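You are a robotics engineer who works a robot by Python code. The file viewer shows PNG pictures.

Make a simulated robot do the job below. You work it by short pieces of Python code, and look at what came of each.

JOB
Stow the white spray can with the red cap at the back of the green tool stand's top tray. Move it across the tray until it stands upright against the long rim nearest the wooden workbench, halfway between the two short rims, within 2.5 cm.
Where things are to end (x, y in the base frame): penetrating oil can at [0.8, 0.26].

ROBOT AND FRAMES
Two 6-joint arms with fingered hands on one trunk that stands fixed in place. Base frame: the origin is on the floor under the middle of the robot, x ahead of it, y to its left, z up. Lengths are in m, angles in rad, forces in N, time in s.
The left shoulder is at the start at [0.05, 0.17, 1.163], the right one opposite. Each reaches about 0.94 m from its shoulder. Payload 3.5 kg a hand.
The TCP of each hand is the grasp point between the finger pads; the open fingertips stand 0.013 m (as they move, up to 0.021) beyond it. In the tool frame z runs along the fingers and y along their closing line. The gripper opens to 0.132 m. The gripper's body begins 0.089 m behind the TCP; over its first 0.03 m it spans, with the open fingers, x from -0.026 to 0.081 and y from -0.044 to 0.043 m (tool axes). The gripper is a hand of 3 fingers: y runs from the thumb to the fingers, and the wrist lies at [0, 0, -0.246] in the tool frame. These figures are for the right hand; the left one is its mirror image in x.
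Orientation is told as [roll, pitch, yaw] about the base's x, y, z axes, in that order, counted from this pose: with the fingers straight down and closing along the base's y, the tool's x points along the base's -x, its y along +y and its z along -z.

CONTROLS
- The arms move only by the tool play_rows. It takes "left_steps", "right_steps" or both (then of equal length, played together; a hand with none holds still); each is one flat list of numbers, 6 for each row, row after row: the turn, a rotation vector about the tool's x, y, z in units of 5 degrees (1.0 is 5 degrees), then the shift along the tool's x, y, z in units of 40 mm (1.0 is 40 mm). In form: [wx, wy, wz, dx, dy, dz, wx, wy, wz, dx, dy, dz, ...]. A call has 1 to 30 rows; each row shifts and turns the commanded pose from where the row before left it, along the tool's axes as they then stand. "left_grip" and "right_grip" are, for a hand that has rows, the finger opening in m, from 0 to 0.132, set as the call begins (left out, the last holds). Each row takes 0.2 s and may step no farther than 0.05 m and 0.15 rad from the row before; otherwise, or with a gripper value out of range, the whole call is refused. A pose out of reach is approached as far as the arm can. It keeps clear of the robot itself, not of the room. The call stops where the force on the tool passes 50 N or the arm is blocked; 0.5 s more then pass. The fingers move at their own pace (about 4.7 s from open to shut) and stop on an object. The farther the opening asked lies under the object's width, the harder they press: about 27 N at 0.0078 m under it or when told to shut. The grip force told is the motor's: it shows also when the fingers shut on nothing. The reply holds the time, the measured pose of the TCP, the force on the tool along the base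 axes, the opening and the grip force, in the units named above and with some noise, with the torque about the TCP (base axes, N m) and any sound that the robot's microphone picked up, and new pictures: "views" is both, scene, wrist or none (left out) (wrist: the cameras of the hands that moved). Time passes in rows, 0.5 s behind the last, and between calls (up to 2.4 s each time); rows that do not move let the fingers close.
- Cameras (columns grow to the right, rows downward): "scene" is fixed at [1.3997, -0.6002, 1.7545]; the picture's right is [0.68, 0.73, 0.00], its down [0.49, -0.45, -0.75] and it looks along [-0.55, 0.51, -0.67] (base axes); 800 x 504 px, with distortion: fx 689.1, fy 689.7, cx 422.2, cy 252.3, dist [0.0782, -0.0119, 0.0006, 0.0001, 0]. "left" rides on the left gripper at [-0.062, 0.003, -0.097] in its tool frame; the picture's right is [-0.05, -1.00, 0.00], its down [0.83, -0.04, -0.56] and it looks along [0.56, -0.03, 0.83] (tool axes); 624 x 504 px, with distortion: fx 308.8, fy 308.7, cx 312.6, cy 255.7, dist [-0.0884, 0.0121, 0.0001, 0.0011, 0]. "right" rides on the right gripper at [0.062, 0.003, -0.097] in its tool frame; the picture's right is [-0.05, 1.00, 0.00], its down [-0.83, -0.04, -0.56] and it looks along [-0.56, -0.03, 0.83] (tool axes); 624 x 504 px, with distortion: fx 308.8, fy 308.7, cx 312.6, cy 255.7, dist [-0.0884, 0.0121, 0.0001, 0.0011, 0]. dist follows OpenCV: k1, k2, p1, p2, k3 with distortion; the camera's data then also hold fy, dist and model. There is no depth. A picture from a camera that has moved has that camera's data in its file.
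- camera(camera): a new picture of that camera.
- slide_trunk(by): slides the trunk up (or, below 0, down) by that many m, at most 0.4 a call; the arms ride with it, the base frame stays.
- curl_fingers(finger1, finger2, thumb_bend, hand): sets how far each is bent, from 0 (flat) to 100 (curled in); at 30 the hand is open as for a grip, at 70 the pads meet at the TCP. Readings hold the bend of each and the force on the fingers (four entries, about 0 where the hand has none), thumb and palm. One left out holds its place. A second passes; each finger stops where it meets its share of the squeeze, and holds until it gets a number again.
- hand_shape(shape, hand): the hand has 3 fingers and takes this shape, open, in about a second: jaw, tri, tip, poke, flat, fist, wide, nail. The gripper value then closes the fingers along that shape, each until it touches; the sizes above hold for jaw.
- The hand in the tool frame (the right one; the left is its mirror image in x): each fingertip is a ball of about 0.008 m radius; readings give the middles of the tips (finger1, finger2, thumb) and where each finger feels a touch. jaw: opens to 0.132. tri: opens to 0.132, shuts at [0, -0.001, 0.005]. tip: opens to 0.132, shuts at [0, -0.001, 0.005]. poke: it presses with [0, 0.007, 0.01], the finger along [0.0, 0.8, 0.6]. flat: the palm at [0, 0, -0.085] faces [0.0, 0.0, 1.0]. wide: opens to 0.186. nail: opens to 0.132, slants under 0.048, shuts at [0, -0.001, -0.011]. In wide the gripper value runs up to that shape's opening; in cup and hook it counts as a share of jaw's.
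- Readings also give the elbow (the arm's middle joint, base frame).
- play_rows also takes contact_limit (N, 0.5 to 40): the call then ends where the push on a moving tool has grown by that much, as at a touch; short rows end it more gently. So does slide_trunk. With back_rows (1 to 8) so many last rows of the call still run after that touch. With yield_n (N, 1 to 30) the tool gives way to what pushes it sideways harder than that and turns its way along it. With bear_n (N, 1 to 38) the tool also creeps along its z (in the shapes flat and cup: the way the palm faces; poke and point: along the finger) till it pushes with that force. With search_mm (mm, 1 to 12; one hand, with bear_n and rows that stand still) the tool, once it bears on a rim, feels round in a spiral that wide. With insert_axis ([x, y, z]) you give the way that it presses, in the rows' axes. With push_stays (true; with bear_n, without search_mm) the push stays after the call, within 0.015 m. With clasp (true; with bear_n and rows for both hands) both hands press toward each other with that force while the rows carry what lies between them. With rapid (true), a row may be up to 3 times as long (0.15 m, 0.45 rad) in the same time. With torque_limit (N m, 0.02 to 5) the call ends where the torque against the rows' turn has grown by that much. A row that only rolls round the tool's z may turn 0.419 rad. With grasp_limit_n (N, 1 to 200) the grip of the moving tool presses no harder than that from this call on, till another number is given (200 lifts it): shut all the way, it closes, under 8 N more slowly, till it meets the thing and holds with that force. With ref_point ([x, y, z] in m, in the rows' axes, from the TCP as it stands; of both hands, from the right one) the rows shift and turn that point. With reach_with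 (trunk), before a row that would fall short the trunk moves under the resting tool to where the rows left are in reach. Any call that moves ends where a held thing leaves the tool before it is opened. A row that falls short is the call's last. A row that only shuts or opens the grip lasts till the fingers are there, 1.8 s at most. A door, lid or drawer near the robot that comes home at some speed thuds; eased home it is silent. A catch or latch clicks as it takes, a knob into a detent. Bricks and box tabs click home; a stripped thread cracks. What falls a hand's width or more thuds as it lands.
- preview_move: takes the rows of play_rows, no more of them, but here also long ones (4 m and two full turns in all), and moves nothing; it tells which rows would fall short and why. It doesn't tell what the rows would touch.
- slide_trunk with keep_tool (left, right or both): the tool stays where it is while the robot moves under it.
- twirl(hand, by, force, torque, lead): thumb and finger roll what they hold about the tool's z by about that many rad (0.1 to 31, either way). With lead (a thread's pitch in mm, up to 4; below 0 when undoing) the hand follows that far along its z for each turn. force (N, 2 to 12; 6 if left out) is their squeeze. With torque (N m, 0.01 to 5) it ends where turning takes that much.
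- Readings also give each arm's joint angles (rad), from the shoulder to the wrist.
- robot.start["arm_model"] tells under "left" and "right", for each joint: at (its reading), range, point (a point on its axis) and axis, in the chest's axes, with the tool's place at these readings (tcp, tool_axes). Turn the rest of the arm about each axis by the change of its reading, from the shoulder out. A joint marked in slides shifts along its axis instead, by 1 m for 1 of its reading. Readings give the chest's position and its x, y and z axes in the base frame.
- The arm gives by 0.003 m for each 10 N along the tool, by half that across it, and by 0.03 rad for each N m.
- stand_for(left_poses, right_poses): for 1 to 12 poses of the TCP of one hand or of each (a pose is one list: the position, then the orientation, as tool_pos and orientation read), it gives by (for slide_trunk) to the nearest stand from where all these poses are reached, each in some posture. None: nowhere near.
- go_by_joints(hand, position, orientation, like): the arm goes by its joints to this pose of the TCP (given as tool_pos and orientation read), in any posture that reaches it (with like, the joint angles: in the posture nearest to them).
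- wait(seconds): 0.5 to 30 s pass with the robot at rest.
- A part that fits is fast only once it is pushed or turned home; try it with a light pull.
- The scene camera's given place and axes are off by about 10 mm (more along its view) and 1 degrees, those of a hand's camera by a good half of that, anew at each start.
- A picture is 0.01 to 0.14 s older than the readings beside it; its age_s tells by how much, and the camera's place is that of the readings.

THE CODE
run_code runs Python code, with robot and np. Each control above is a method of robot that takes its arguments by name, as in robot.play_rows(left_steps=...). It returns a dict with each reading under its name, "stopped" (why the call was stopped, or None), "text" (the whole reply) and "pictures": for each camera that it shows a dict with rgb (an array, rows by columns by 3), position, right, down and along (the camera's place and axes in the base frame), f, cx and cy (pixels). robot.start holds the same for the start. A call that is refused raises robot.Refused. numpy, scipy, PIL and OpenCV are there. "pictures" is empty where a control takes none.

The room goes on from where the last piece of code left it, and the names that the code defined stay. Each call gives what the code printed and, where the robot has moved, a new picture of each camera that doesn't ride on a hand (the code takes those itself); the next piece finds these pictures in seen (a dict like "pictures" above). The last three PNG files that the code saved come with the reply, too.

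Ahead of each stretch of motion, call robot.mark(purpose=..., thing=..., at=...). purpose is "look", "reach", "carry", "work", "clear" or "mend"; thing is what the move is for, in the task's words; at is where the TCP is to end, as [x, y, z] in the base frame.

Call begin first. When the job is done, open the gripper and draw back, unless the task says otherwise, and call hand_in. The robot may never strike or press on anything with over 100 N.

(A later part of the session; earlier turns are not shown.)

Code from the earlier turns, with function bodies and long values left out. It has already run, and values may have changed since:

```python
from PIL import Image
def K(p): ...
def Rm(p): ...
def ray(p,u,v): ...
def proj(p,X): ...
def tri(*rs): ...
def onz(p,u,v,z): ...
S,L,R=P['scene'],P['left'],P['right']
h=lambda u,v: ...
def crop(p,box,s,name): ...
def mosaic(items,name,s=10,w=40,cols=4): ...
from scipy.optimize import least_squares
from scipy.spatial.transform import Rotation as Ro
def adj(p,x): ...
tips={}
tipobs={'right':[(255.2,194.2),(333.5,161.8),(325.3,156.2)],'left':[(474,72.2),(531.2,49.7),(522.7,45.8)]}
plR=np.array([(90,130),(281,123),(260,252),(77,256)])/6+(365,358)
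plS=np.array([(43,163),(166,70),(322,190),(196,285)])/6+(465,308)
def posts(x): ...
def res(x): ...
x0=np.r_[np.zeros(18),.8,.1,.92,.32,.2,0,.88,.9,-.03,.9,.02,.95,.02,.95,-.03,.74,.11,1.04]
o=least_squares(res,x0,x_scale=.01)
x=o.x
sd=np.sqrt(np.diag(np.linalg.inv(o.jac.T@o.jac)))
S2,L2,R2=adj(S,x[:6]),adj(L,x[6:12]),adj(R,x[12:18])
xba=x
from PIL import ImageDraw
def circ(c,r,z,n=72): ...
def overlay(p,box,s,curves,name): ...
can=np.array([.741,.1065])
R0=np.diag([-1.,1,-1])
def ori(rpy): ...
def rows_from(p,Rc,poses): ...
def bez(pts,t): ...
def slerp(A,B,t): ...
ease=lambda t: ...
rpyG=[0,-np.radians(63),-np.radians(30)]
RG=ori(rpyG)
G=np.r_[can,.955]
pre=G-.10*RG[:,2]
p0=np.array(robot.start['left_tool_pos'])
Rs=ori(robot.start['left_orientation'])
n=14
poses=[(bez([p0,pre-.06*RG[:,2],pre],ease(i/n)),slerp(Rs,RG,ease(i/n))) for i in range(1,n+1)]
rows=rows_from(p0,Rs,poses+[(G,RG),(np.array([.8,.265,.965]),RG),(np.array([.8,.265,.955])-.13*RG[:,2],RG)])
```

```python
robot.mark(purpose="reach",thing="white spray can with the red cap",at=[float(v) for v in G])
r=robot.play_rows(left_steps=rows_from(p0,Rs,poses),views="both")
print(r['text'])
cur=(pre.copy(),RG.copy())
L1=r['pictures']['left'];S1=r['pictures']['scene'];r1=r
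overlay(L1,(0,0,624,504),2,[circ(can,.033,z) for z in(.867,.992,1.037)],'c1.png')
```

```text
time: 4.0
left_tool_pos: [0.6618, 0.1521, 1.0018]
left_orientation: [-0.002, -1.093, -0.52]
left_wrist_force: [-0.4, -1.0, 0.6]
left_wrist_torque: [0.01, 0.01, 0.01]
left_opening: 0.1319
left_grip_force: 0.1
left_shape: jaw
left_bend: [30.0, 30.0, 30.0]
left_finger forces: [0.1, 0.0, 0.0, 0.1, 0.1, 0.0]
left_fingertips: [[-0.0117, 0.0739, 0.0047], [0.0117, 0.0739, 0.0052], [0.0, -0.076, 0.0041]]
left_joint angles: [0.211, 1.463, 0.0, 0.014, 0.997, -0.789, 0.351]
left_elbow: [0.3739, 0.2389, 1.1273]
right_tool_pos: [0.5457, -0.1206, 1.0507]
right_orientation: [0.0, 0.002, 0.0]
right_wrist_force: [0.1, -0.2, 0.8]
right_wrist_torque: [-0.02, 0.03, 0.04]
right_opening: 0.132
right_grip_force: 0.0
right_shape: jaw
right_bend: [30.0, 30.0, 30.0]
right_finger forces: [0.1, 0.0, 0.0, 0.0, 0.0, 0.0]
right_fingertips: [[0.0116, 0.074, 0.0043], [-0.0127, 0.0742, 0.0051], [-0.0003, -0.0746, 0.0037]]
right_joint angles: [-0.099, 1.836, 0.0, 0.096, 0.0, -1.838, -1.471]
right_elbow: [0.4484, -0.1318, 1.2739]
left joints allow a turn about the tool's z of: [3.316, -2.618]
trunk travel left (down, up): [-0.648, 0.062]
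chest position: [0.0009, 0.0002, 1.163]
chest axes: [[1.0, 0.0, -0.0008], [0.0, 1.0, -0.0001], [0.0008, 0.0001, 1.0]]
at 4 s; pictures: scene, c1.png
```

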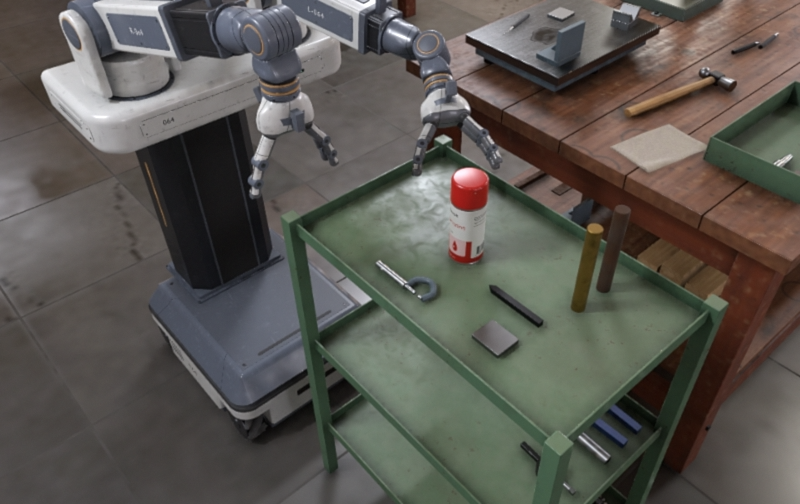

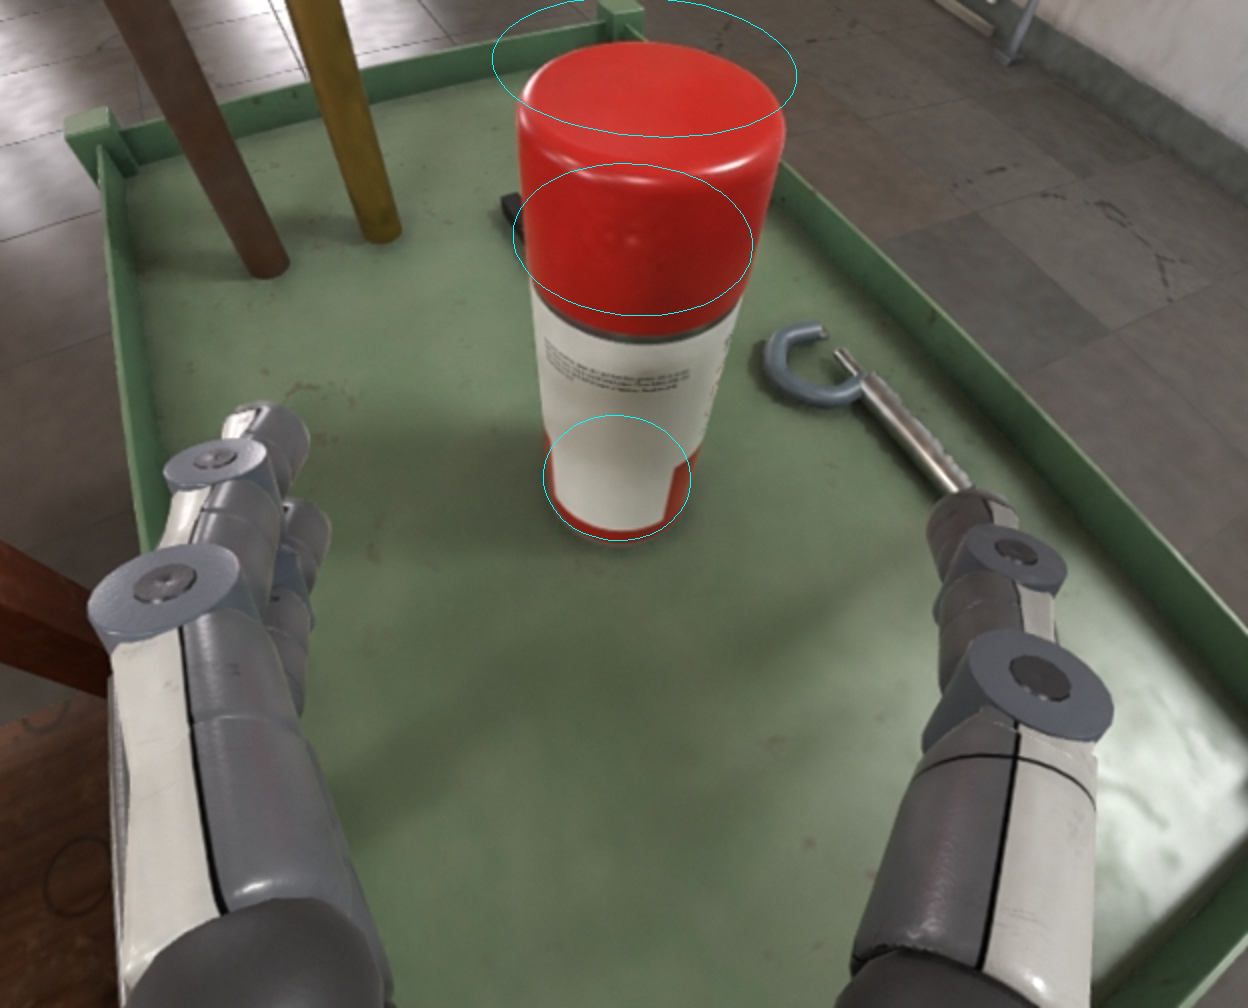

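```python
def adjc(p,x):
    q=dict(p);M=Rm(p);q['position']=p['position']+M@x[:3];M=M@Ro.from_rotvec(x[3:6]).as_matrix();q['right'],q['down'],q['along']=M.T;return q
def ringerr(p,uv,c,rad,z): return np.linalg.norm(onz(p,uv[0]-.5,uv[1]-.5,z)[:2]-c)-rad
def silerr(p,uv,c,rad):
    o,d=ray(p,uv[0]-.5,uv[1]-.5);d=d[:2]/np.linalg.norm(d[:2]);v=c-o[:2];return abs(d[0]*v[1]-d[1]*v[0])-rad
def res2(x):
    s,l,l1,r=adj(S,x[:6]),adjc(L,x[6:12]),adjc(L1,x[6:12]+x[43:49]),adj(R,x[12:18]);e=[]
    def ob(p,X,uv,sg): e.extend((proj(p,X)[0]-(np.array(uv)-.5))/sg)
    e.extend(x[:3]/.01);e.extend(x[3:6]/.017);e.extend(x[43:46]/.001);e.extend(x[46:49]/.002)
    for k in(6,12): e.extend(x[k:k+3]/.004);e.extend(x[k+3:k+6]/.009)
    for nm in tips:
        for X,uv in zip(tips[nm],tipobs[nm]): ob(s,X,uv,1.)
    A,B,C,D=posts(x)
    for X,uv in zip((A,B,C,D),[(290.8,217),(443.3,139.2),(559,442.8),(716,302.6)]): ob(s,X,uv,.5)
    ob(r,A,(333.3,50),.7);ob(r,C,(338.8,462.8),.5);ob(r,D,(541.7,452.8),2);ob(l,B,(366.5,227.7),.5)
    ob(l1,D,(44,60.5),.7);ob(l1,C,(311,2.5),1.5)
    for i in range(4):
        X=[x[25+2*i],x[26+2*i],x[24]];ob(s,X,plS[i],.7);ob(r,X,plR[i],.7)
    ob(s,x[33:36],(420+403/8,150+220/8),1);ob(r,x[33:36],(500+515/6,290+825/6),4);ob(l1,x[33:36],(326,48),3)
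    c=x[33:35];zf,zc,rad=x[36:39]
    for uv in[(560,316),(600,336),(645,343),(690,335),(725,318)]: e.append(ringerr(l1,np.array(uv)/2,c,rad,zc)/.001)
    for uv in[(560,517),(590,538),(620,545),(650,540),(680,517)]: e.append(ringerr(l1,np.array(uv)/2,c,rad,zf+.002)/.0015)
    for uv in[(532,295),(545,440),(742,300),(703,445)]: e.append(silerr(l1,np.array(uv)/2,c,rad)/.0005)
    for uv in[(229,800),(511,800),(536,450),(243,450)]: e.append(silerr(s,np.array(uv)/8+(420,150),c,rad)/.001)
    e.append(ringerr(s,np.array((385,492))/8+(420,150),c,rad,zc)/.0015);e.append(ringerr(s,np.array((370,911))/8+(420,150),c,rad,zf+.002)/.0015)
    ob(l1,[x[39],x[40],zf],(191,115),1);ob(s,[x[39],x[40],zf],(520+291/5,170+688/5),.7)
    ob(l1,[x[41],x[42],zf],(134,131.5),1);ob(s,[x[41],x[42],zf],(520+417/5,170+590/5),.7)
    T=np.array(r1['left_tool_pos']);Q=ori(r1['left_orientation'])
    for f,uv in zip(r1['left_fingertips'],[(268,440),(297,533),(968,530)]): ob(l1,T+Q@f,np.array(uv)/2,4)
    return np.array(e)
x0=np.r_[xba[:6],np.zeros(6),xba[12:],.867,.99,.033,.97,.15,.97,.22,np.zeros(6)]
o=least_squares(res2,x0,x_scale=.01);x=o.x
sd=np.sqrt(np.diag(np.linalg.inv(o.jac.T@o.jac)))
print(o.cost,x[:18].reshape(3,6),x[18:25],x[33:],sd[33:39],o.fun,sep='\n');print(posts(x))
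xb2=x;S2=adj(S,x[:6])
overlay(adjc(L1,x[6:12]+x[43:49]),(0,0,624,504),2,[circ(x[33:35],x[38],z) for z in(x[36],x[37],x[35])],'c1.png')
```

```text
17.082253451861284
[[-0.0016  0.0062 -0.0129 -0.0089 -0.0105  0.0167]
 [ 0.0002 -0.0039 -0.0104  0.0046  0.0023 -0.0125]
 [-0.0063  0.0054  0.0066 -0.0042 -0.0013 -0.0016]]
[0.8007 0.1    0.9    0.329  0.1999 0.0005 0.8734]
[ 0.7418  0.1051  1.0389  0.8663  0.9912  0.0324  0.9709  0.1507  0.971
  0.2209 -0.0004  0.0003 -0.0005 -0.0005 -0.0005 -0.0005]
[0.001  0.0009 0.0014 0.0014 0.0011 0.0003]
[-0.1592  0.617  -1.2856 -0.5218 -0.6155  0.9827 -0.4104  0.2893 -0.5255
 -0.265  -0.2549 -0.2722  0.0431 -0.9798 -2.6109  0.5141  0.2539 -1.3872
 -1.5695  1.3432  1.6389 -0.4686 -0.1428 -0.1776  0.3319 -0.4687 -0.0151
  0.201  -0.4481  0.0425  0.5306 -0.5636  0.3697  0.4799  0.3686  0.1496
 -0.0108 -0.267   0.0574  0.2834  0.0043  0.5649 -0.1853 -0.5726  0.1589
 -0.2405  0.096   0.5079 -0.5445 -1.094   0.2444 -0.3012 -0.2887  0.0755
  0.2199  0.243  -0.3392 -0.2589  0.1268  0.6312 -0.2678  0.4023  0.3566
  0.0369  0.6    -0.1765 -0.5401 -0.7709  0.1241 -0.1415 -0.1661 -0.0364
 -0.1592  0.552   0.6594  0.6382  0.2972  0.0815 -0.0832  0.2487  0.3813
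 -0.3108 -0.0747  0.3291 -0.143   0.1136  0.221   0.2243 -0.5806 -0.0696
 -0.4276  0.364   0.1394  0.7992 -0.0212 -0.2325 -0.3054  0.4326  0.1801
 -0.0133  0.1564 -0.1526  0.2411  0.5219  0.3009  0.2204 -0.2072  0.1242
 -0.4214  0.1419  1.0903 -0.0232]
[array([ 0.4718, -0.1   ,  0.9   ]), array([0.4716, 0.2997, 0.9   ]), array([ 1.1299, -0.0997,  0.9   ]), array([1.1297, 0.3   , 0.9   ])]
at 4 s; pictures: c1.png
```

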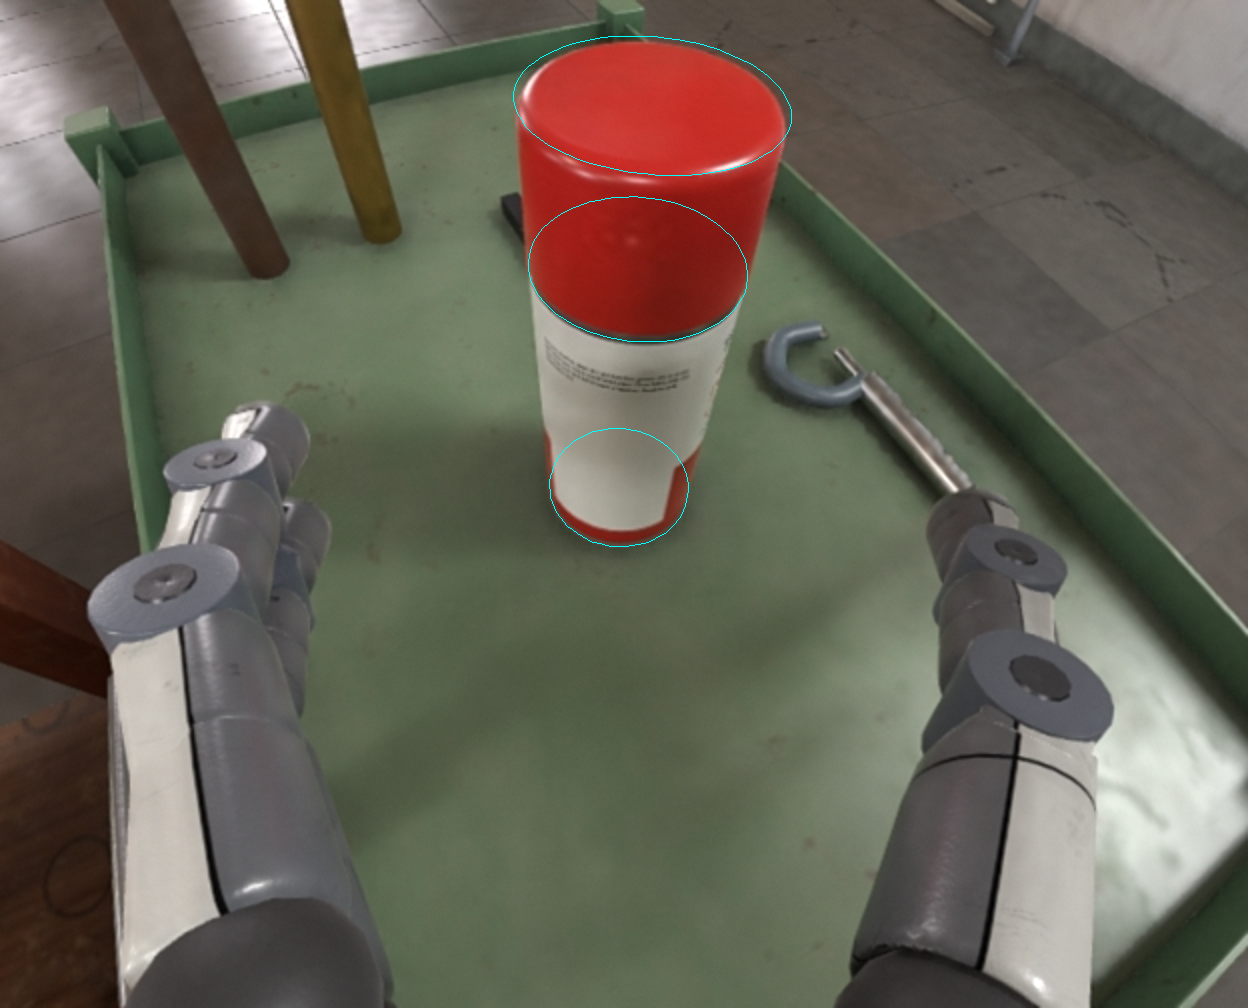

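```python
can=xb2[33:35].copy()
G=np.r_[can,.956]-.002*RG[:,2]
def show(r):
    print('stopped',r['stopped']);print('\n'.join(l for l in r['text'].split('\n') if not l.startswith(('right','chest a','trunk'))))
def go(pts,**kw):
    global cur
    ps=[(np.array(q,float),RG) for q in pts]
    r=robot.play_rows(left_steps=rows_from(*cur,ps),**kw);cur=ps[-1];show(r);return r
robot.mark(purpose="reach",thing="white spray can with the red cap",at=[float(v) for v in G])
a=cur[0].copy()
r=go([a+(G-a)*ease(i/7) for i in range(1,8)],left_grip=.086)
if r['stopped'] is None and np.linalg.norm(np.array(r['left_tool_pos'])-G)<.006 and max(r['left_finger forces'])<1:
    r=go([G]*5,left_grip=.055,views="both")
    Image.fromarray(r['pictures']['left']['rgb']).resize((1248,1008)).save('c1.png')
    crop(r['pictures']['scene'],(380,90,660,330),4,'c2.png')
rg=r
```

```text
stopped None
time: 5.7
left_tool_pos: [0.74, 0.1064, 0.9574]
left_orientation: [-0.002, -1.093, -0.522]
left_wrist_force: [0.8, 0.6, 0.7]
left_wrist_torque: [0.03, 0.02, 0.0]
left_opening: 0.084
left_grip_force: 0.0
left_shape: jaw
left_bend: [44.0, 44.0, 45.0]
left_finger forces: [0.0, 0.0, 0.0, 0.1, 0.0, 0.0]
left_fingertips: [[-0.0124, 0.0509, 0.0064], [0.0125, 0.0512, 0.0069], [0.0005, -0.0518, 0.0039]]
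left_joint angles: [0.089, 1.391, 0.0, 0.089, 1.007, -0.649, 0.358]
left_elbow: [0.4509, 0.2057, 1.0888]
left joints allow a turn about the tool's z of: [3.316, -2.618]
chest position: [0.0011, 0.0001, 1.163]
stopped None
time: 7.7
left_tool_pos: [0.7403, 0.1056, 0.9579]
left_orientation: [-0.006, -1.101, -0.519]
left_wrist_force: [-1.2, -0.2, 0.0]
left_mean force: [0.02, -0.42, -0.06]
left_wrist_torque: [0.05, 0.0, 0.03]
left_opening: 0.0591
left_grip_force: 15.0
left_shape: jaw
left_bend: [52.0, 52.0, 52.0]
left_finger forces: [7.6, 7.9, 0.0, 0.0, 15.8, 0.0]
left_fingertips: [[-0.0129, 0.038, 0.0046], [0.0119, 0.0378, 0.0046], [0.0003, -0.0397, 0.0034]]
left_touch: [[-0.0105, 0.0323, 0.0042], [0.0103, 0.0322, 0.0057], [-0.0002, -0.0331, 0.0034]]
left_joint angles: [0.093, 1.389, 0.0, 0.089, 1.023, -0.648, 0.346]
left_elbow: [0.4536, 0.2071, 1.0906]
left joints allow a turn about the tool's z of: [3.316, -2.618]
chest position: [0.0012, 0.0001, 1.163]
at 8 s; pictures: scene, c1.png, c2.png
```

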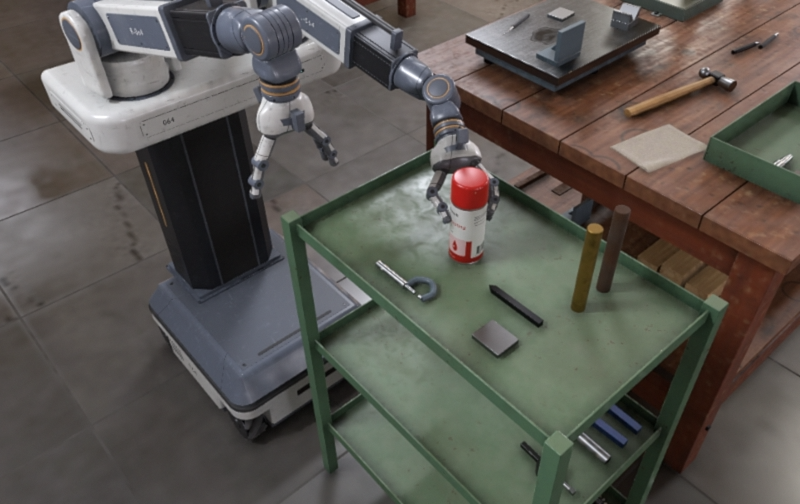

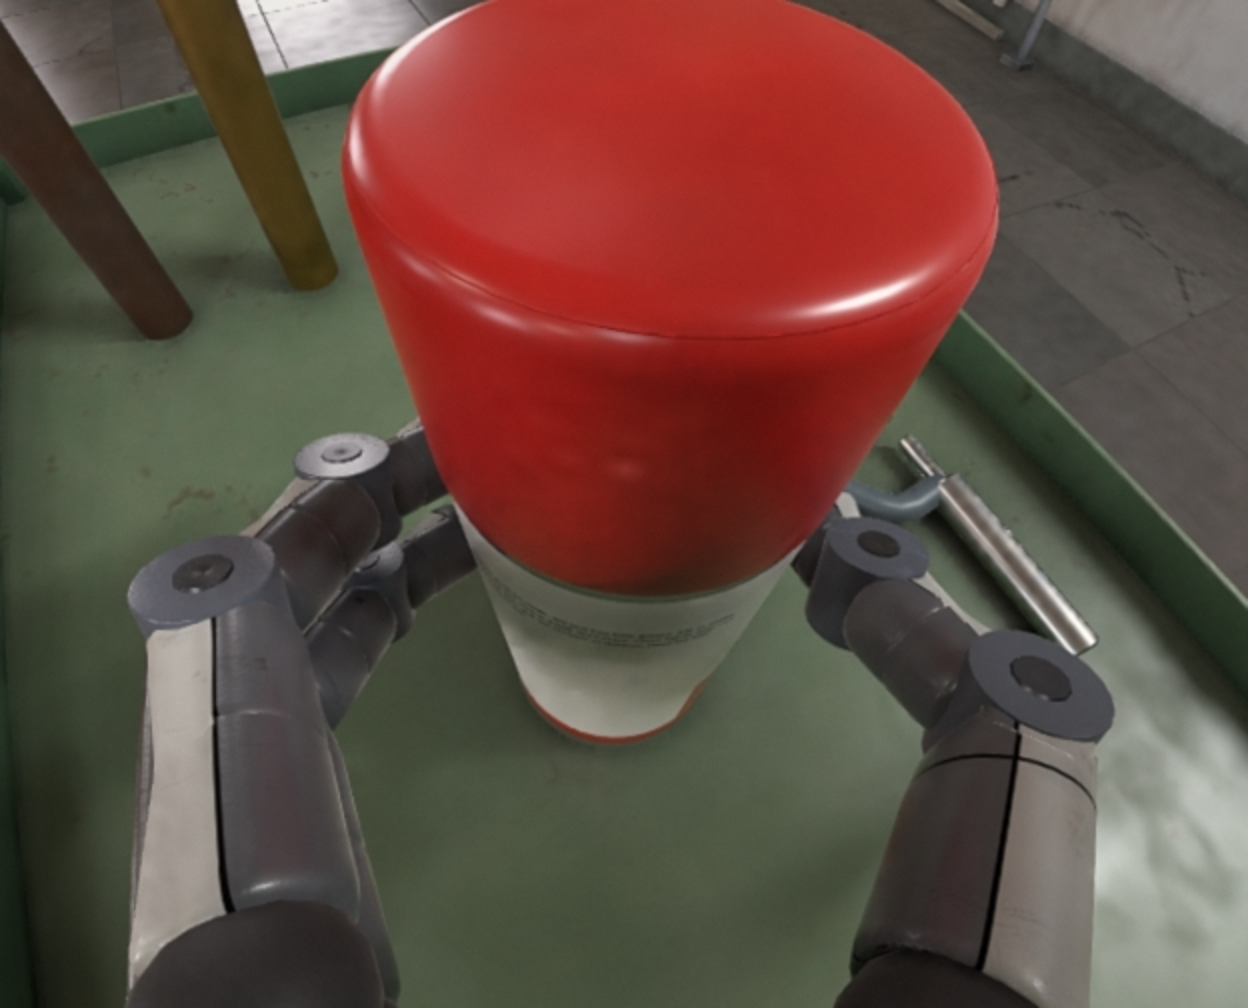

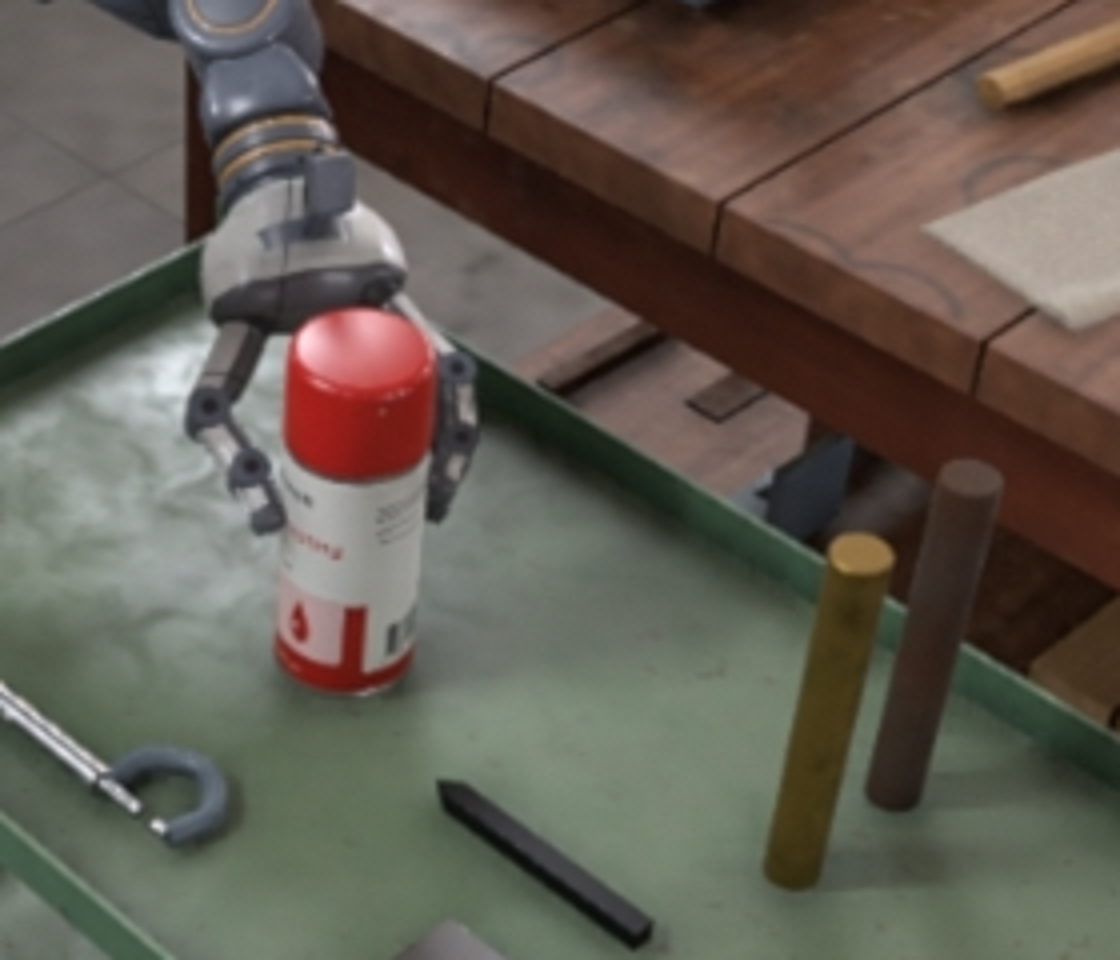

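```python
off=G[:2]-can
END=np.r_[np.array([.80,.265])+off,G[2]]
robot.mark(purpose="carry",thing="white spray can with the red cap",at=[float(v) for v in END])
H=END+[0,-.009,.007]
cp=[G,G+[0,0,.03],H+[-.005,-.05,.018],H]
r=go([bez(cp,ease(i/13)) for i in range(1,14)],views="both")
rc=r
Lc=adjc(r['pictures']['left'],xb2[6:12]);Sc=adj(r['pictures']['scene'],xb2[:6])
d=np.array(r['left_tool_pos'])-np.array(rg['left_tool_pos']);print(d,can+d[:2])
rim=[np.c_[np.linspace(.72,1.11,30),np.full(30,.2985),np.full(30,z)] for z in(.8663,.891)]
cs=[circ(can+d[:2],.0325,z+d[2]) for z in(.8663,.9912,1.0389)]
overlay(Lc,(0,0,624,504),2,cs+rim,'c1.png');overlay(Sc,(480,110,740,340),4,cs+rim,'c2.png')
```

```text
stopped None
time: 10.6
left_tool_pos: [0.7971, 0.2586, 0.9649]
left_orientation: [-0.006, -1.101, -0.519]
left_wrist_force: [0.3, -0.2, -3.4]
left_wrist_torque: [0.0, 0.02, 0.02]
left_opening: 0.0591
left_grip_force: 14.8
left_shape: jaw
left_bend: [52.0, 52.0, 52.0]
left_finger forces: [7.6, 7.6, 0.0, 0.0, 15.2, 0.0]
left_fingertips: [[-0.0129, 0.038, 0.0046], [0.0119, 0.0378, 0.0046], [0.0003, -0.0397, 0.0034]]
left_touch: [[-0.0113, 0.0322, 0.005], [0.0111, 0.0324, 0.006], [0.0, -0.0332, 0.0033]]
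left_joint angles: [0.342, 1.428, 0.0, 0.176, 1.077, -0.883, 0.216]
left_elbow: [0.5126, 0.3376, 1.0935]
left joints allow a turn about the tool's z of: [3.142, -2.793]
chest position: [0.0015, 0.0005, 1.163]
[0.0568 0.153  0.007 ] [0.7986 0.2581]
at 11 s; pictures: scene, c1.png, c2.png
```

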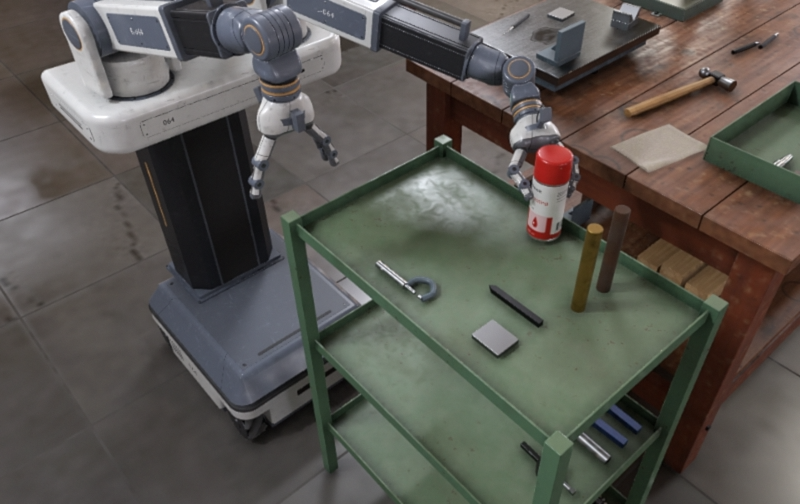

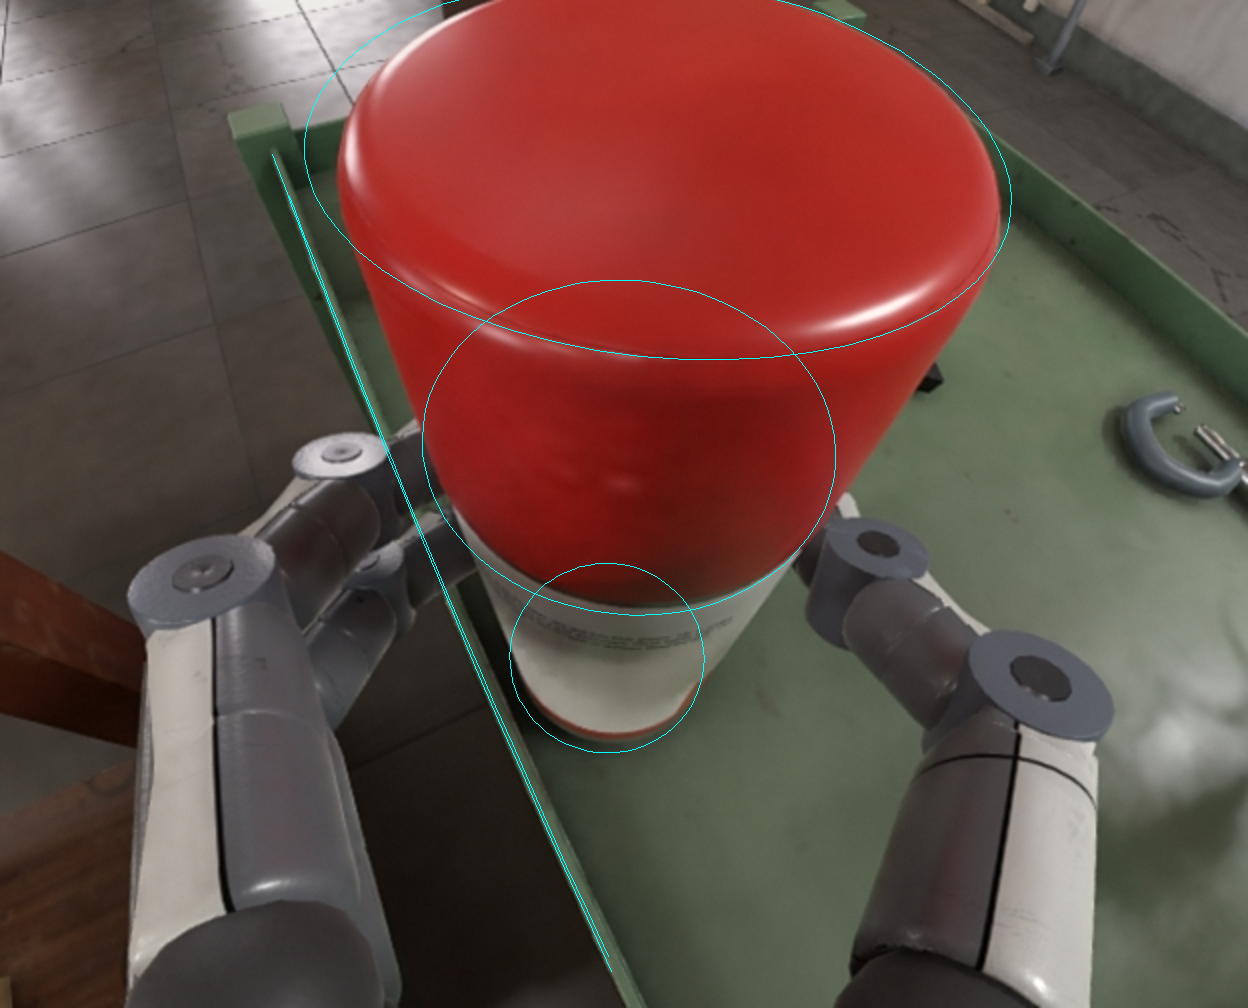

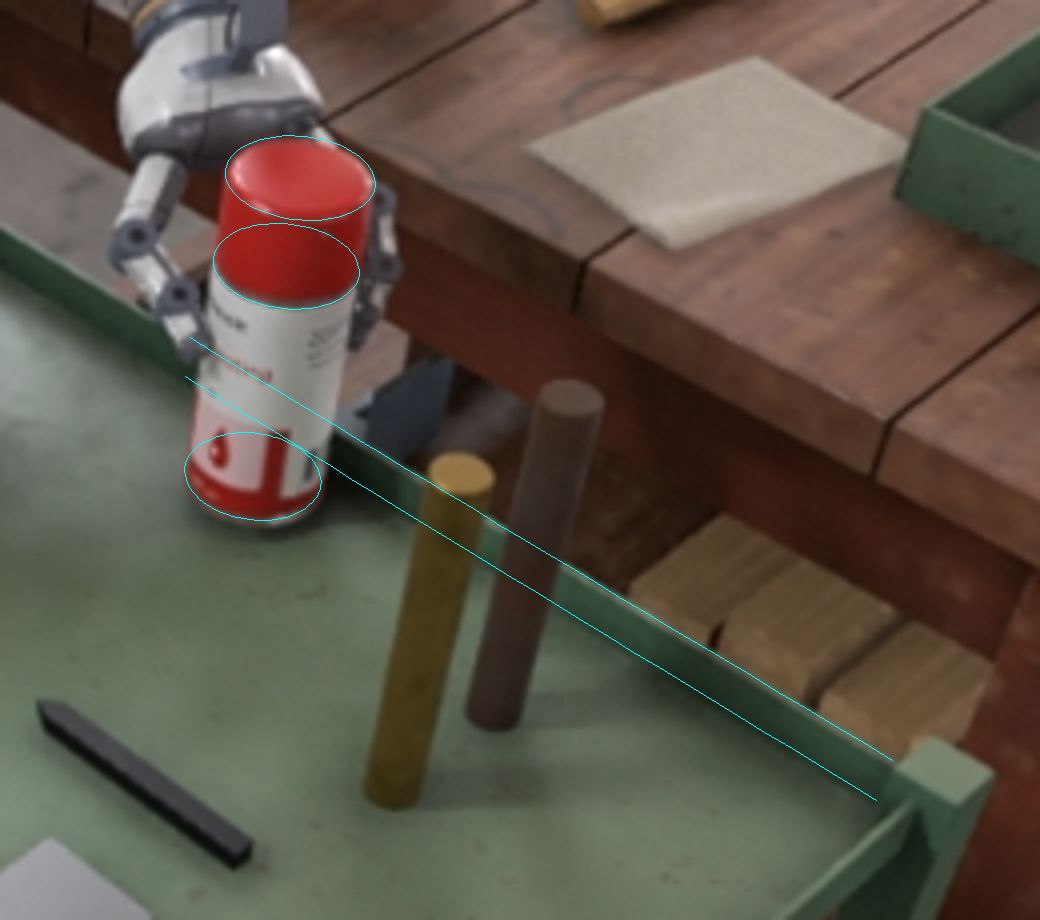

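```python
Lb=dict(Lc);Lb['rgb']=(255*(Lc['rgb']/255.)**.55).astype(np.uint8)
overlay(Lb,(200,260,380,440),6,[np.c_[np.linspace(.72,.9,30),np.full(30,y),np.full(30,.891)] for y in(.2985,)],'c1.png')
for uv in[(500,620),(520,675),(535,712),(560,728),(610,740),(660,730),(690,700)]:
    print(uv,onz(Lc,*h(*uv),.875),onz(Lc,*h(*uv),.891))
```

```text
(500, 620) [0.8242 0.2857 0.875 ] [0.8181 0.2861 0.891 ]
(520, 675) [0.804  0.2872 0.875 ] [0.7995 0.2876 0.891 ]
(535, 712) [0.791  0.2878 0.875 ] [0.7875 0.2881 0.891 ]
(560, 728) [0.7829 0.2829 0.875 ] [0.7801 0.2836 0.891 ]
(610, 740) [0.7725 0.2707 0.875 ] [0.7705 0.2724 0.891 ]
(660, 730) [0.7679 0.2553 0.875 ] [0.7663 0.2582 0.891 ]
(690, 700) [0.7716 0.242  0.875 ] [0.7697 0.246  0.891 ]
at 11 s; pictures: c1.png
```

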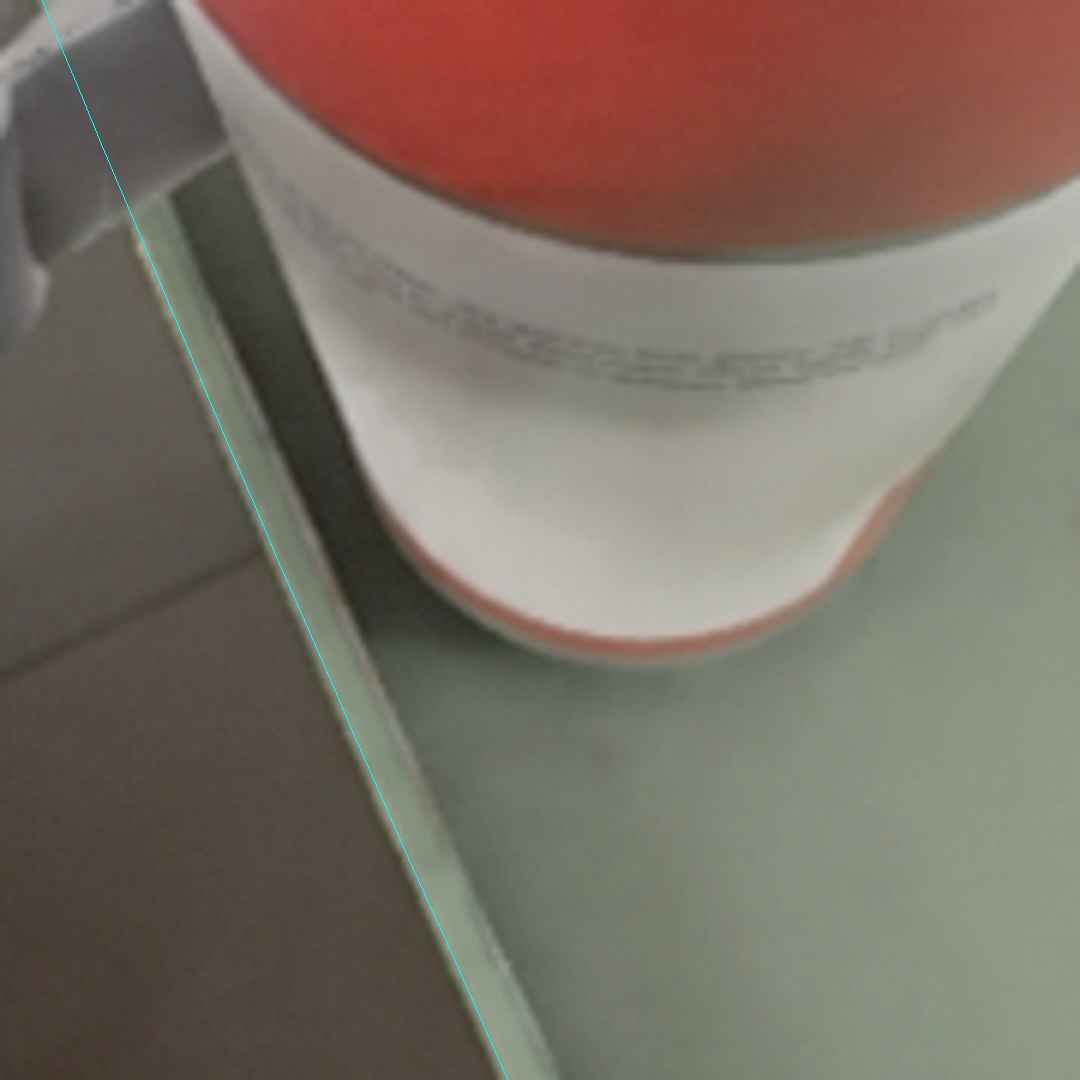

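```python
print(onz(Lc,200+300/6-.5,260+500/6-.5,.891),onz(Lc,200+365/6-.5,260+480/6-.5,.891))
a=cur[0].copy()
robot.mark(purpose="carry",thing="white spray can with the red cap",at=[float(v) for v in a+[0,.0065,-.008]])
r=go([a+[0,.003,-.0015],a+[0,.0055,-.0035],a+[0,.0065,-.0055],a+[0,.0065,-.007],a+[0,.0065,-.008]],contact_limit=5,views="both")
rd=r
Ld=adjc(r['pictures']['left'],xb2[6:12]);Lb=dict(Ld);Lb['rgb']=(255*(Ld['rgb']/255.)**.55).astype(np.uint8)
crop(Lb,(200,260,380,440),6,'c1.png');crop(r['pictures']['scene'],(480,110,740,340),4,'c2.png')
```

```text
[0.7991 0.2943 0.891 ] [0.7981 0.2878 0.891 ]
stopped None
time: 11.9
left_tool_pos: [0.7975, 0.2639, 0.9579]
left_orientation: [-0.006, -1.101, -0.518]
left_wrist_force: [0.0, 0.0, -0.7]
left_wrist_torque: [0.05, -0.02, 0.04]
left_opening: 0.0591
left_grip_force: 14.5
left_shape: jaw
left_bend: [52.0, 52.0, 52.0]
left_finger forces: [7.8, 7.7, 0.0, 0.0, 15.3, 0.0]
left_fingertips: [[-0.0129, 0.038, 0.0046], [0.0119, 0.0378, 0.0046], [0.0003, -0.0397, 0.0034]]
left_touch: [[-0.011, 0.0319, 0.0051], [0.0109, 0.0325, 0.006], [-0.0002, -0.0332, 0.0031]]
left_joint angles: [0.351, 1.417, 0.0, 0.18, 1.087, -0.885, 0.197]
left_elbow: [0.5152, 0.3372, 1.0855]
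left joints allow a turn about the tool's z of: [3.142, -2.793]
chest position: [0.0013, 0.0003, 1.163]
at 12 s; pictures: scene, c1.png, c2.png
```

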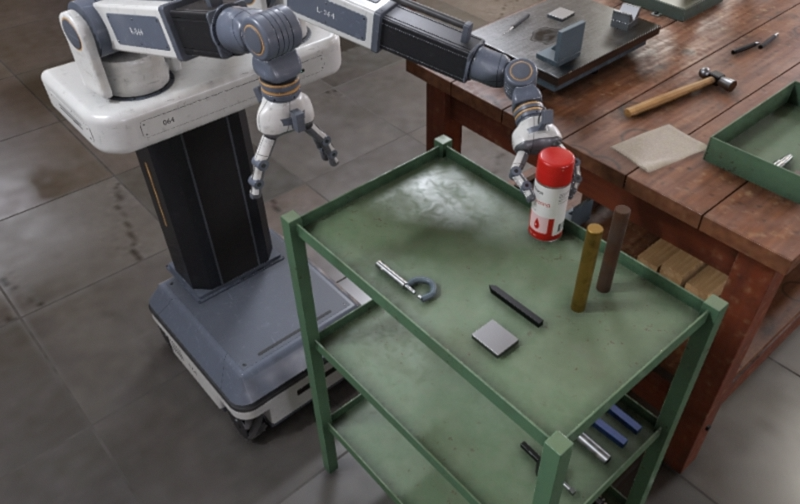

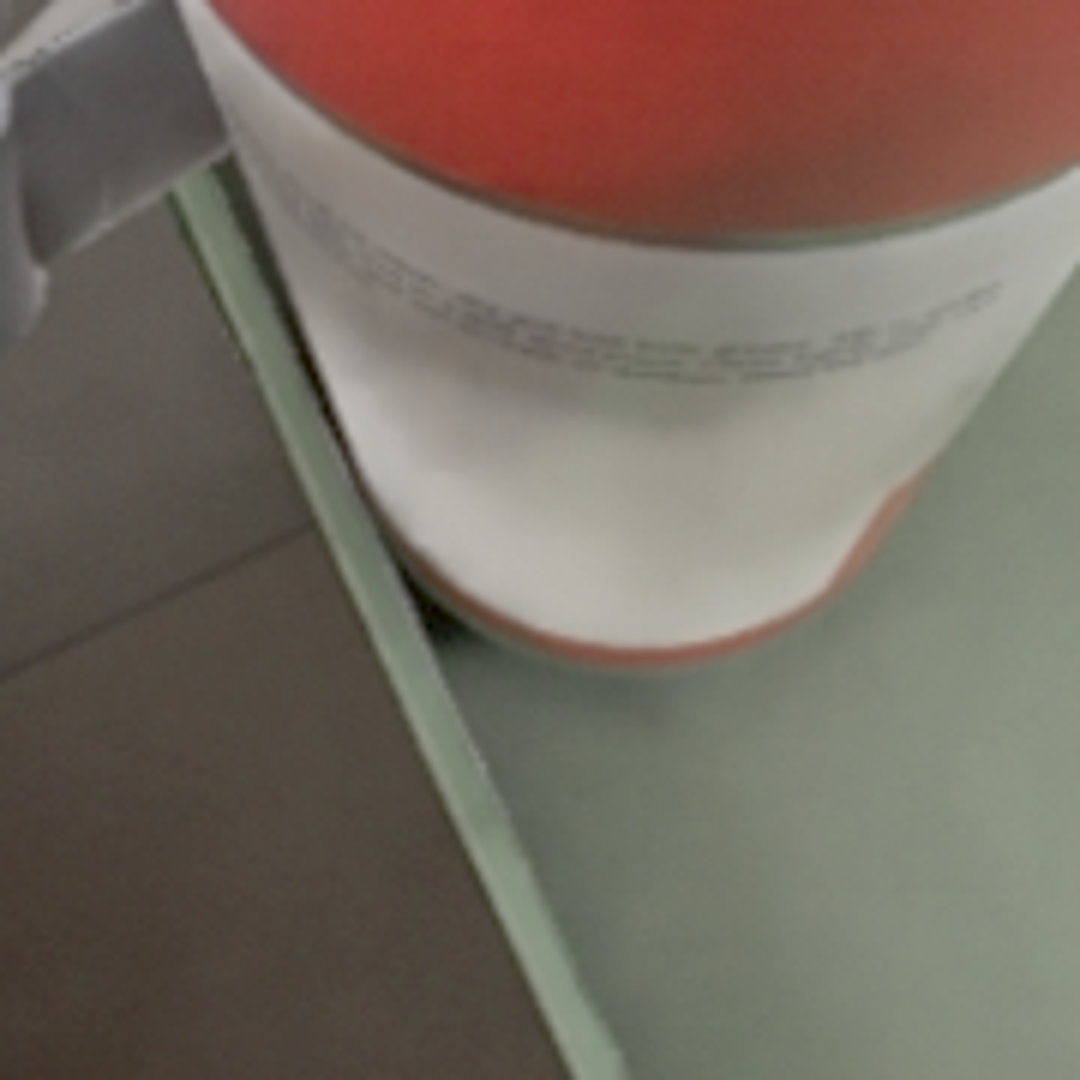

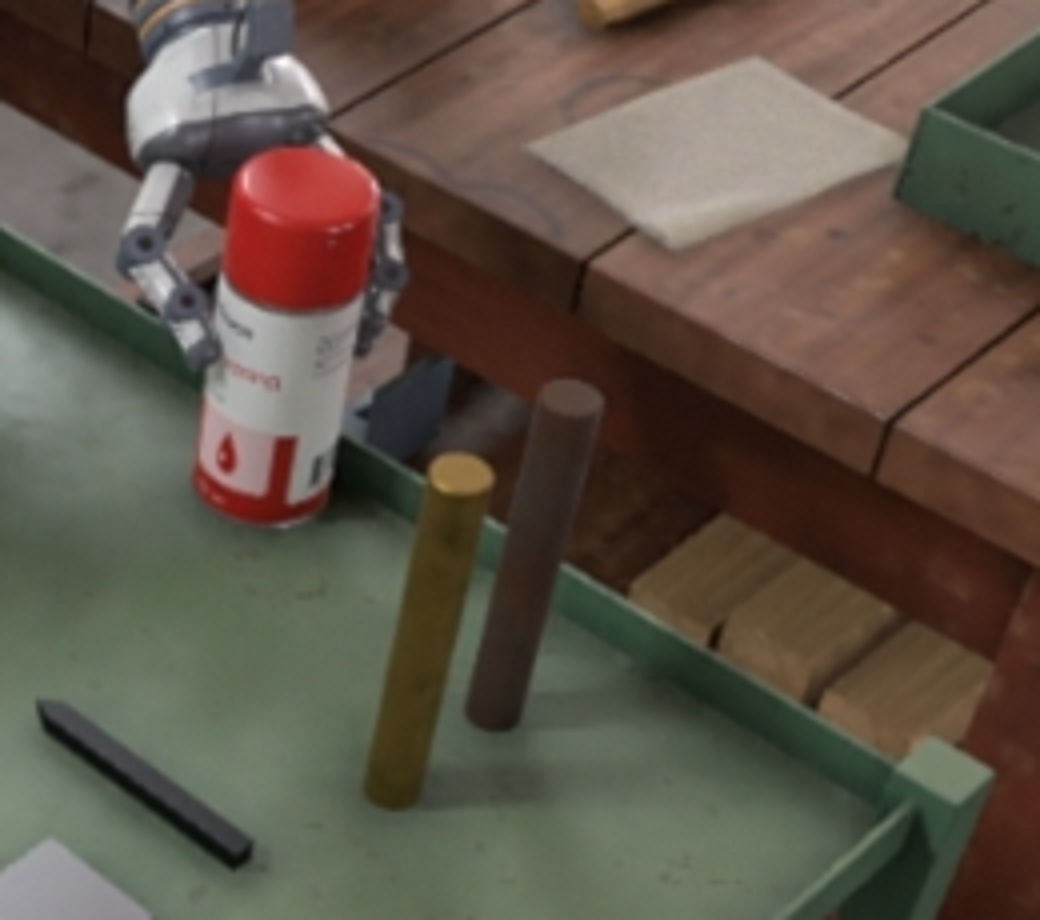

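```python
a=cur[0].copy();b=a-.15*RG[:,2]+[0,0,.03]
robot.mark(purpose="clear",thing="white spray can with the red cap",at=[float(v) for v in b])
r=go([a]*3+[bez([a,a-.08*RG[:,2],b],ease(i/9)) for i in range(1,10)],left_grip=.132,views="both")
Le=adjc(r['pictures']['left'],xb2[6:12]);Se=adj(r['pictures']['scene'],xb2[:6])
cs=[circ([.799,.2635],.0325,z) for z in(.8663,.9912,1.0389)]
overlay(Le,(0,0,624,504),2,cs,'c1.png');overlay(Se,(480,110,740,340),4,cs,'c2.png')
```

```text
stopped None
time: 15.9
left_tool_pos: [0.6825, 0.3313, 1.0542]
left_orientation: [-0.006, -1.101, -0.518]
left_wrist_force: [0.3, 0.8, 0.6]
left_wrist_torque: [-0.02, 0.0, 0.0]
left_opening: 0.1309
left_grip_force: 0.0
left_shape: jaw
left_bend: [30.0, 30.0, 30.0]
left_finger forces: [0.0, 0.1, 0.1, 0.1, 0.0, 0.1]
left_fingertips: [[-0.012, 0.074, 0.0042], [0.0115, 0.0744, 0.006], [-0.0001, -0.0741, 0.0042]]
left_joint angles: [0.55, 1.581, 0.0, 0.098, 1.042, -1.138, 0.253]
left_elbow: [0.4064, 0.3895, 1.1674]
left joints allow a turn about the tool's z of: [3.142, -2.618]
chest position: [0.001, 0.0004, 1.163]
at 16 s; pictures: scene, c1.png, c2.png
```

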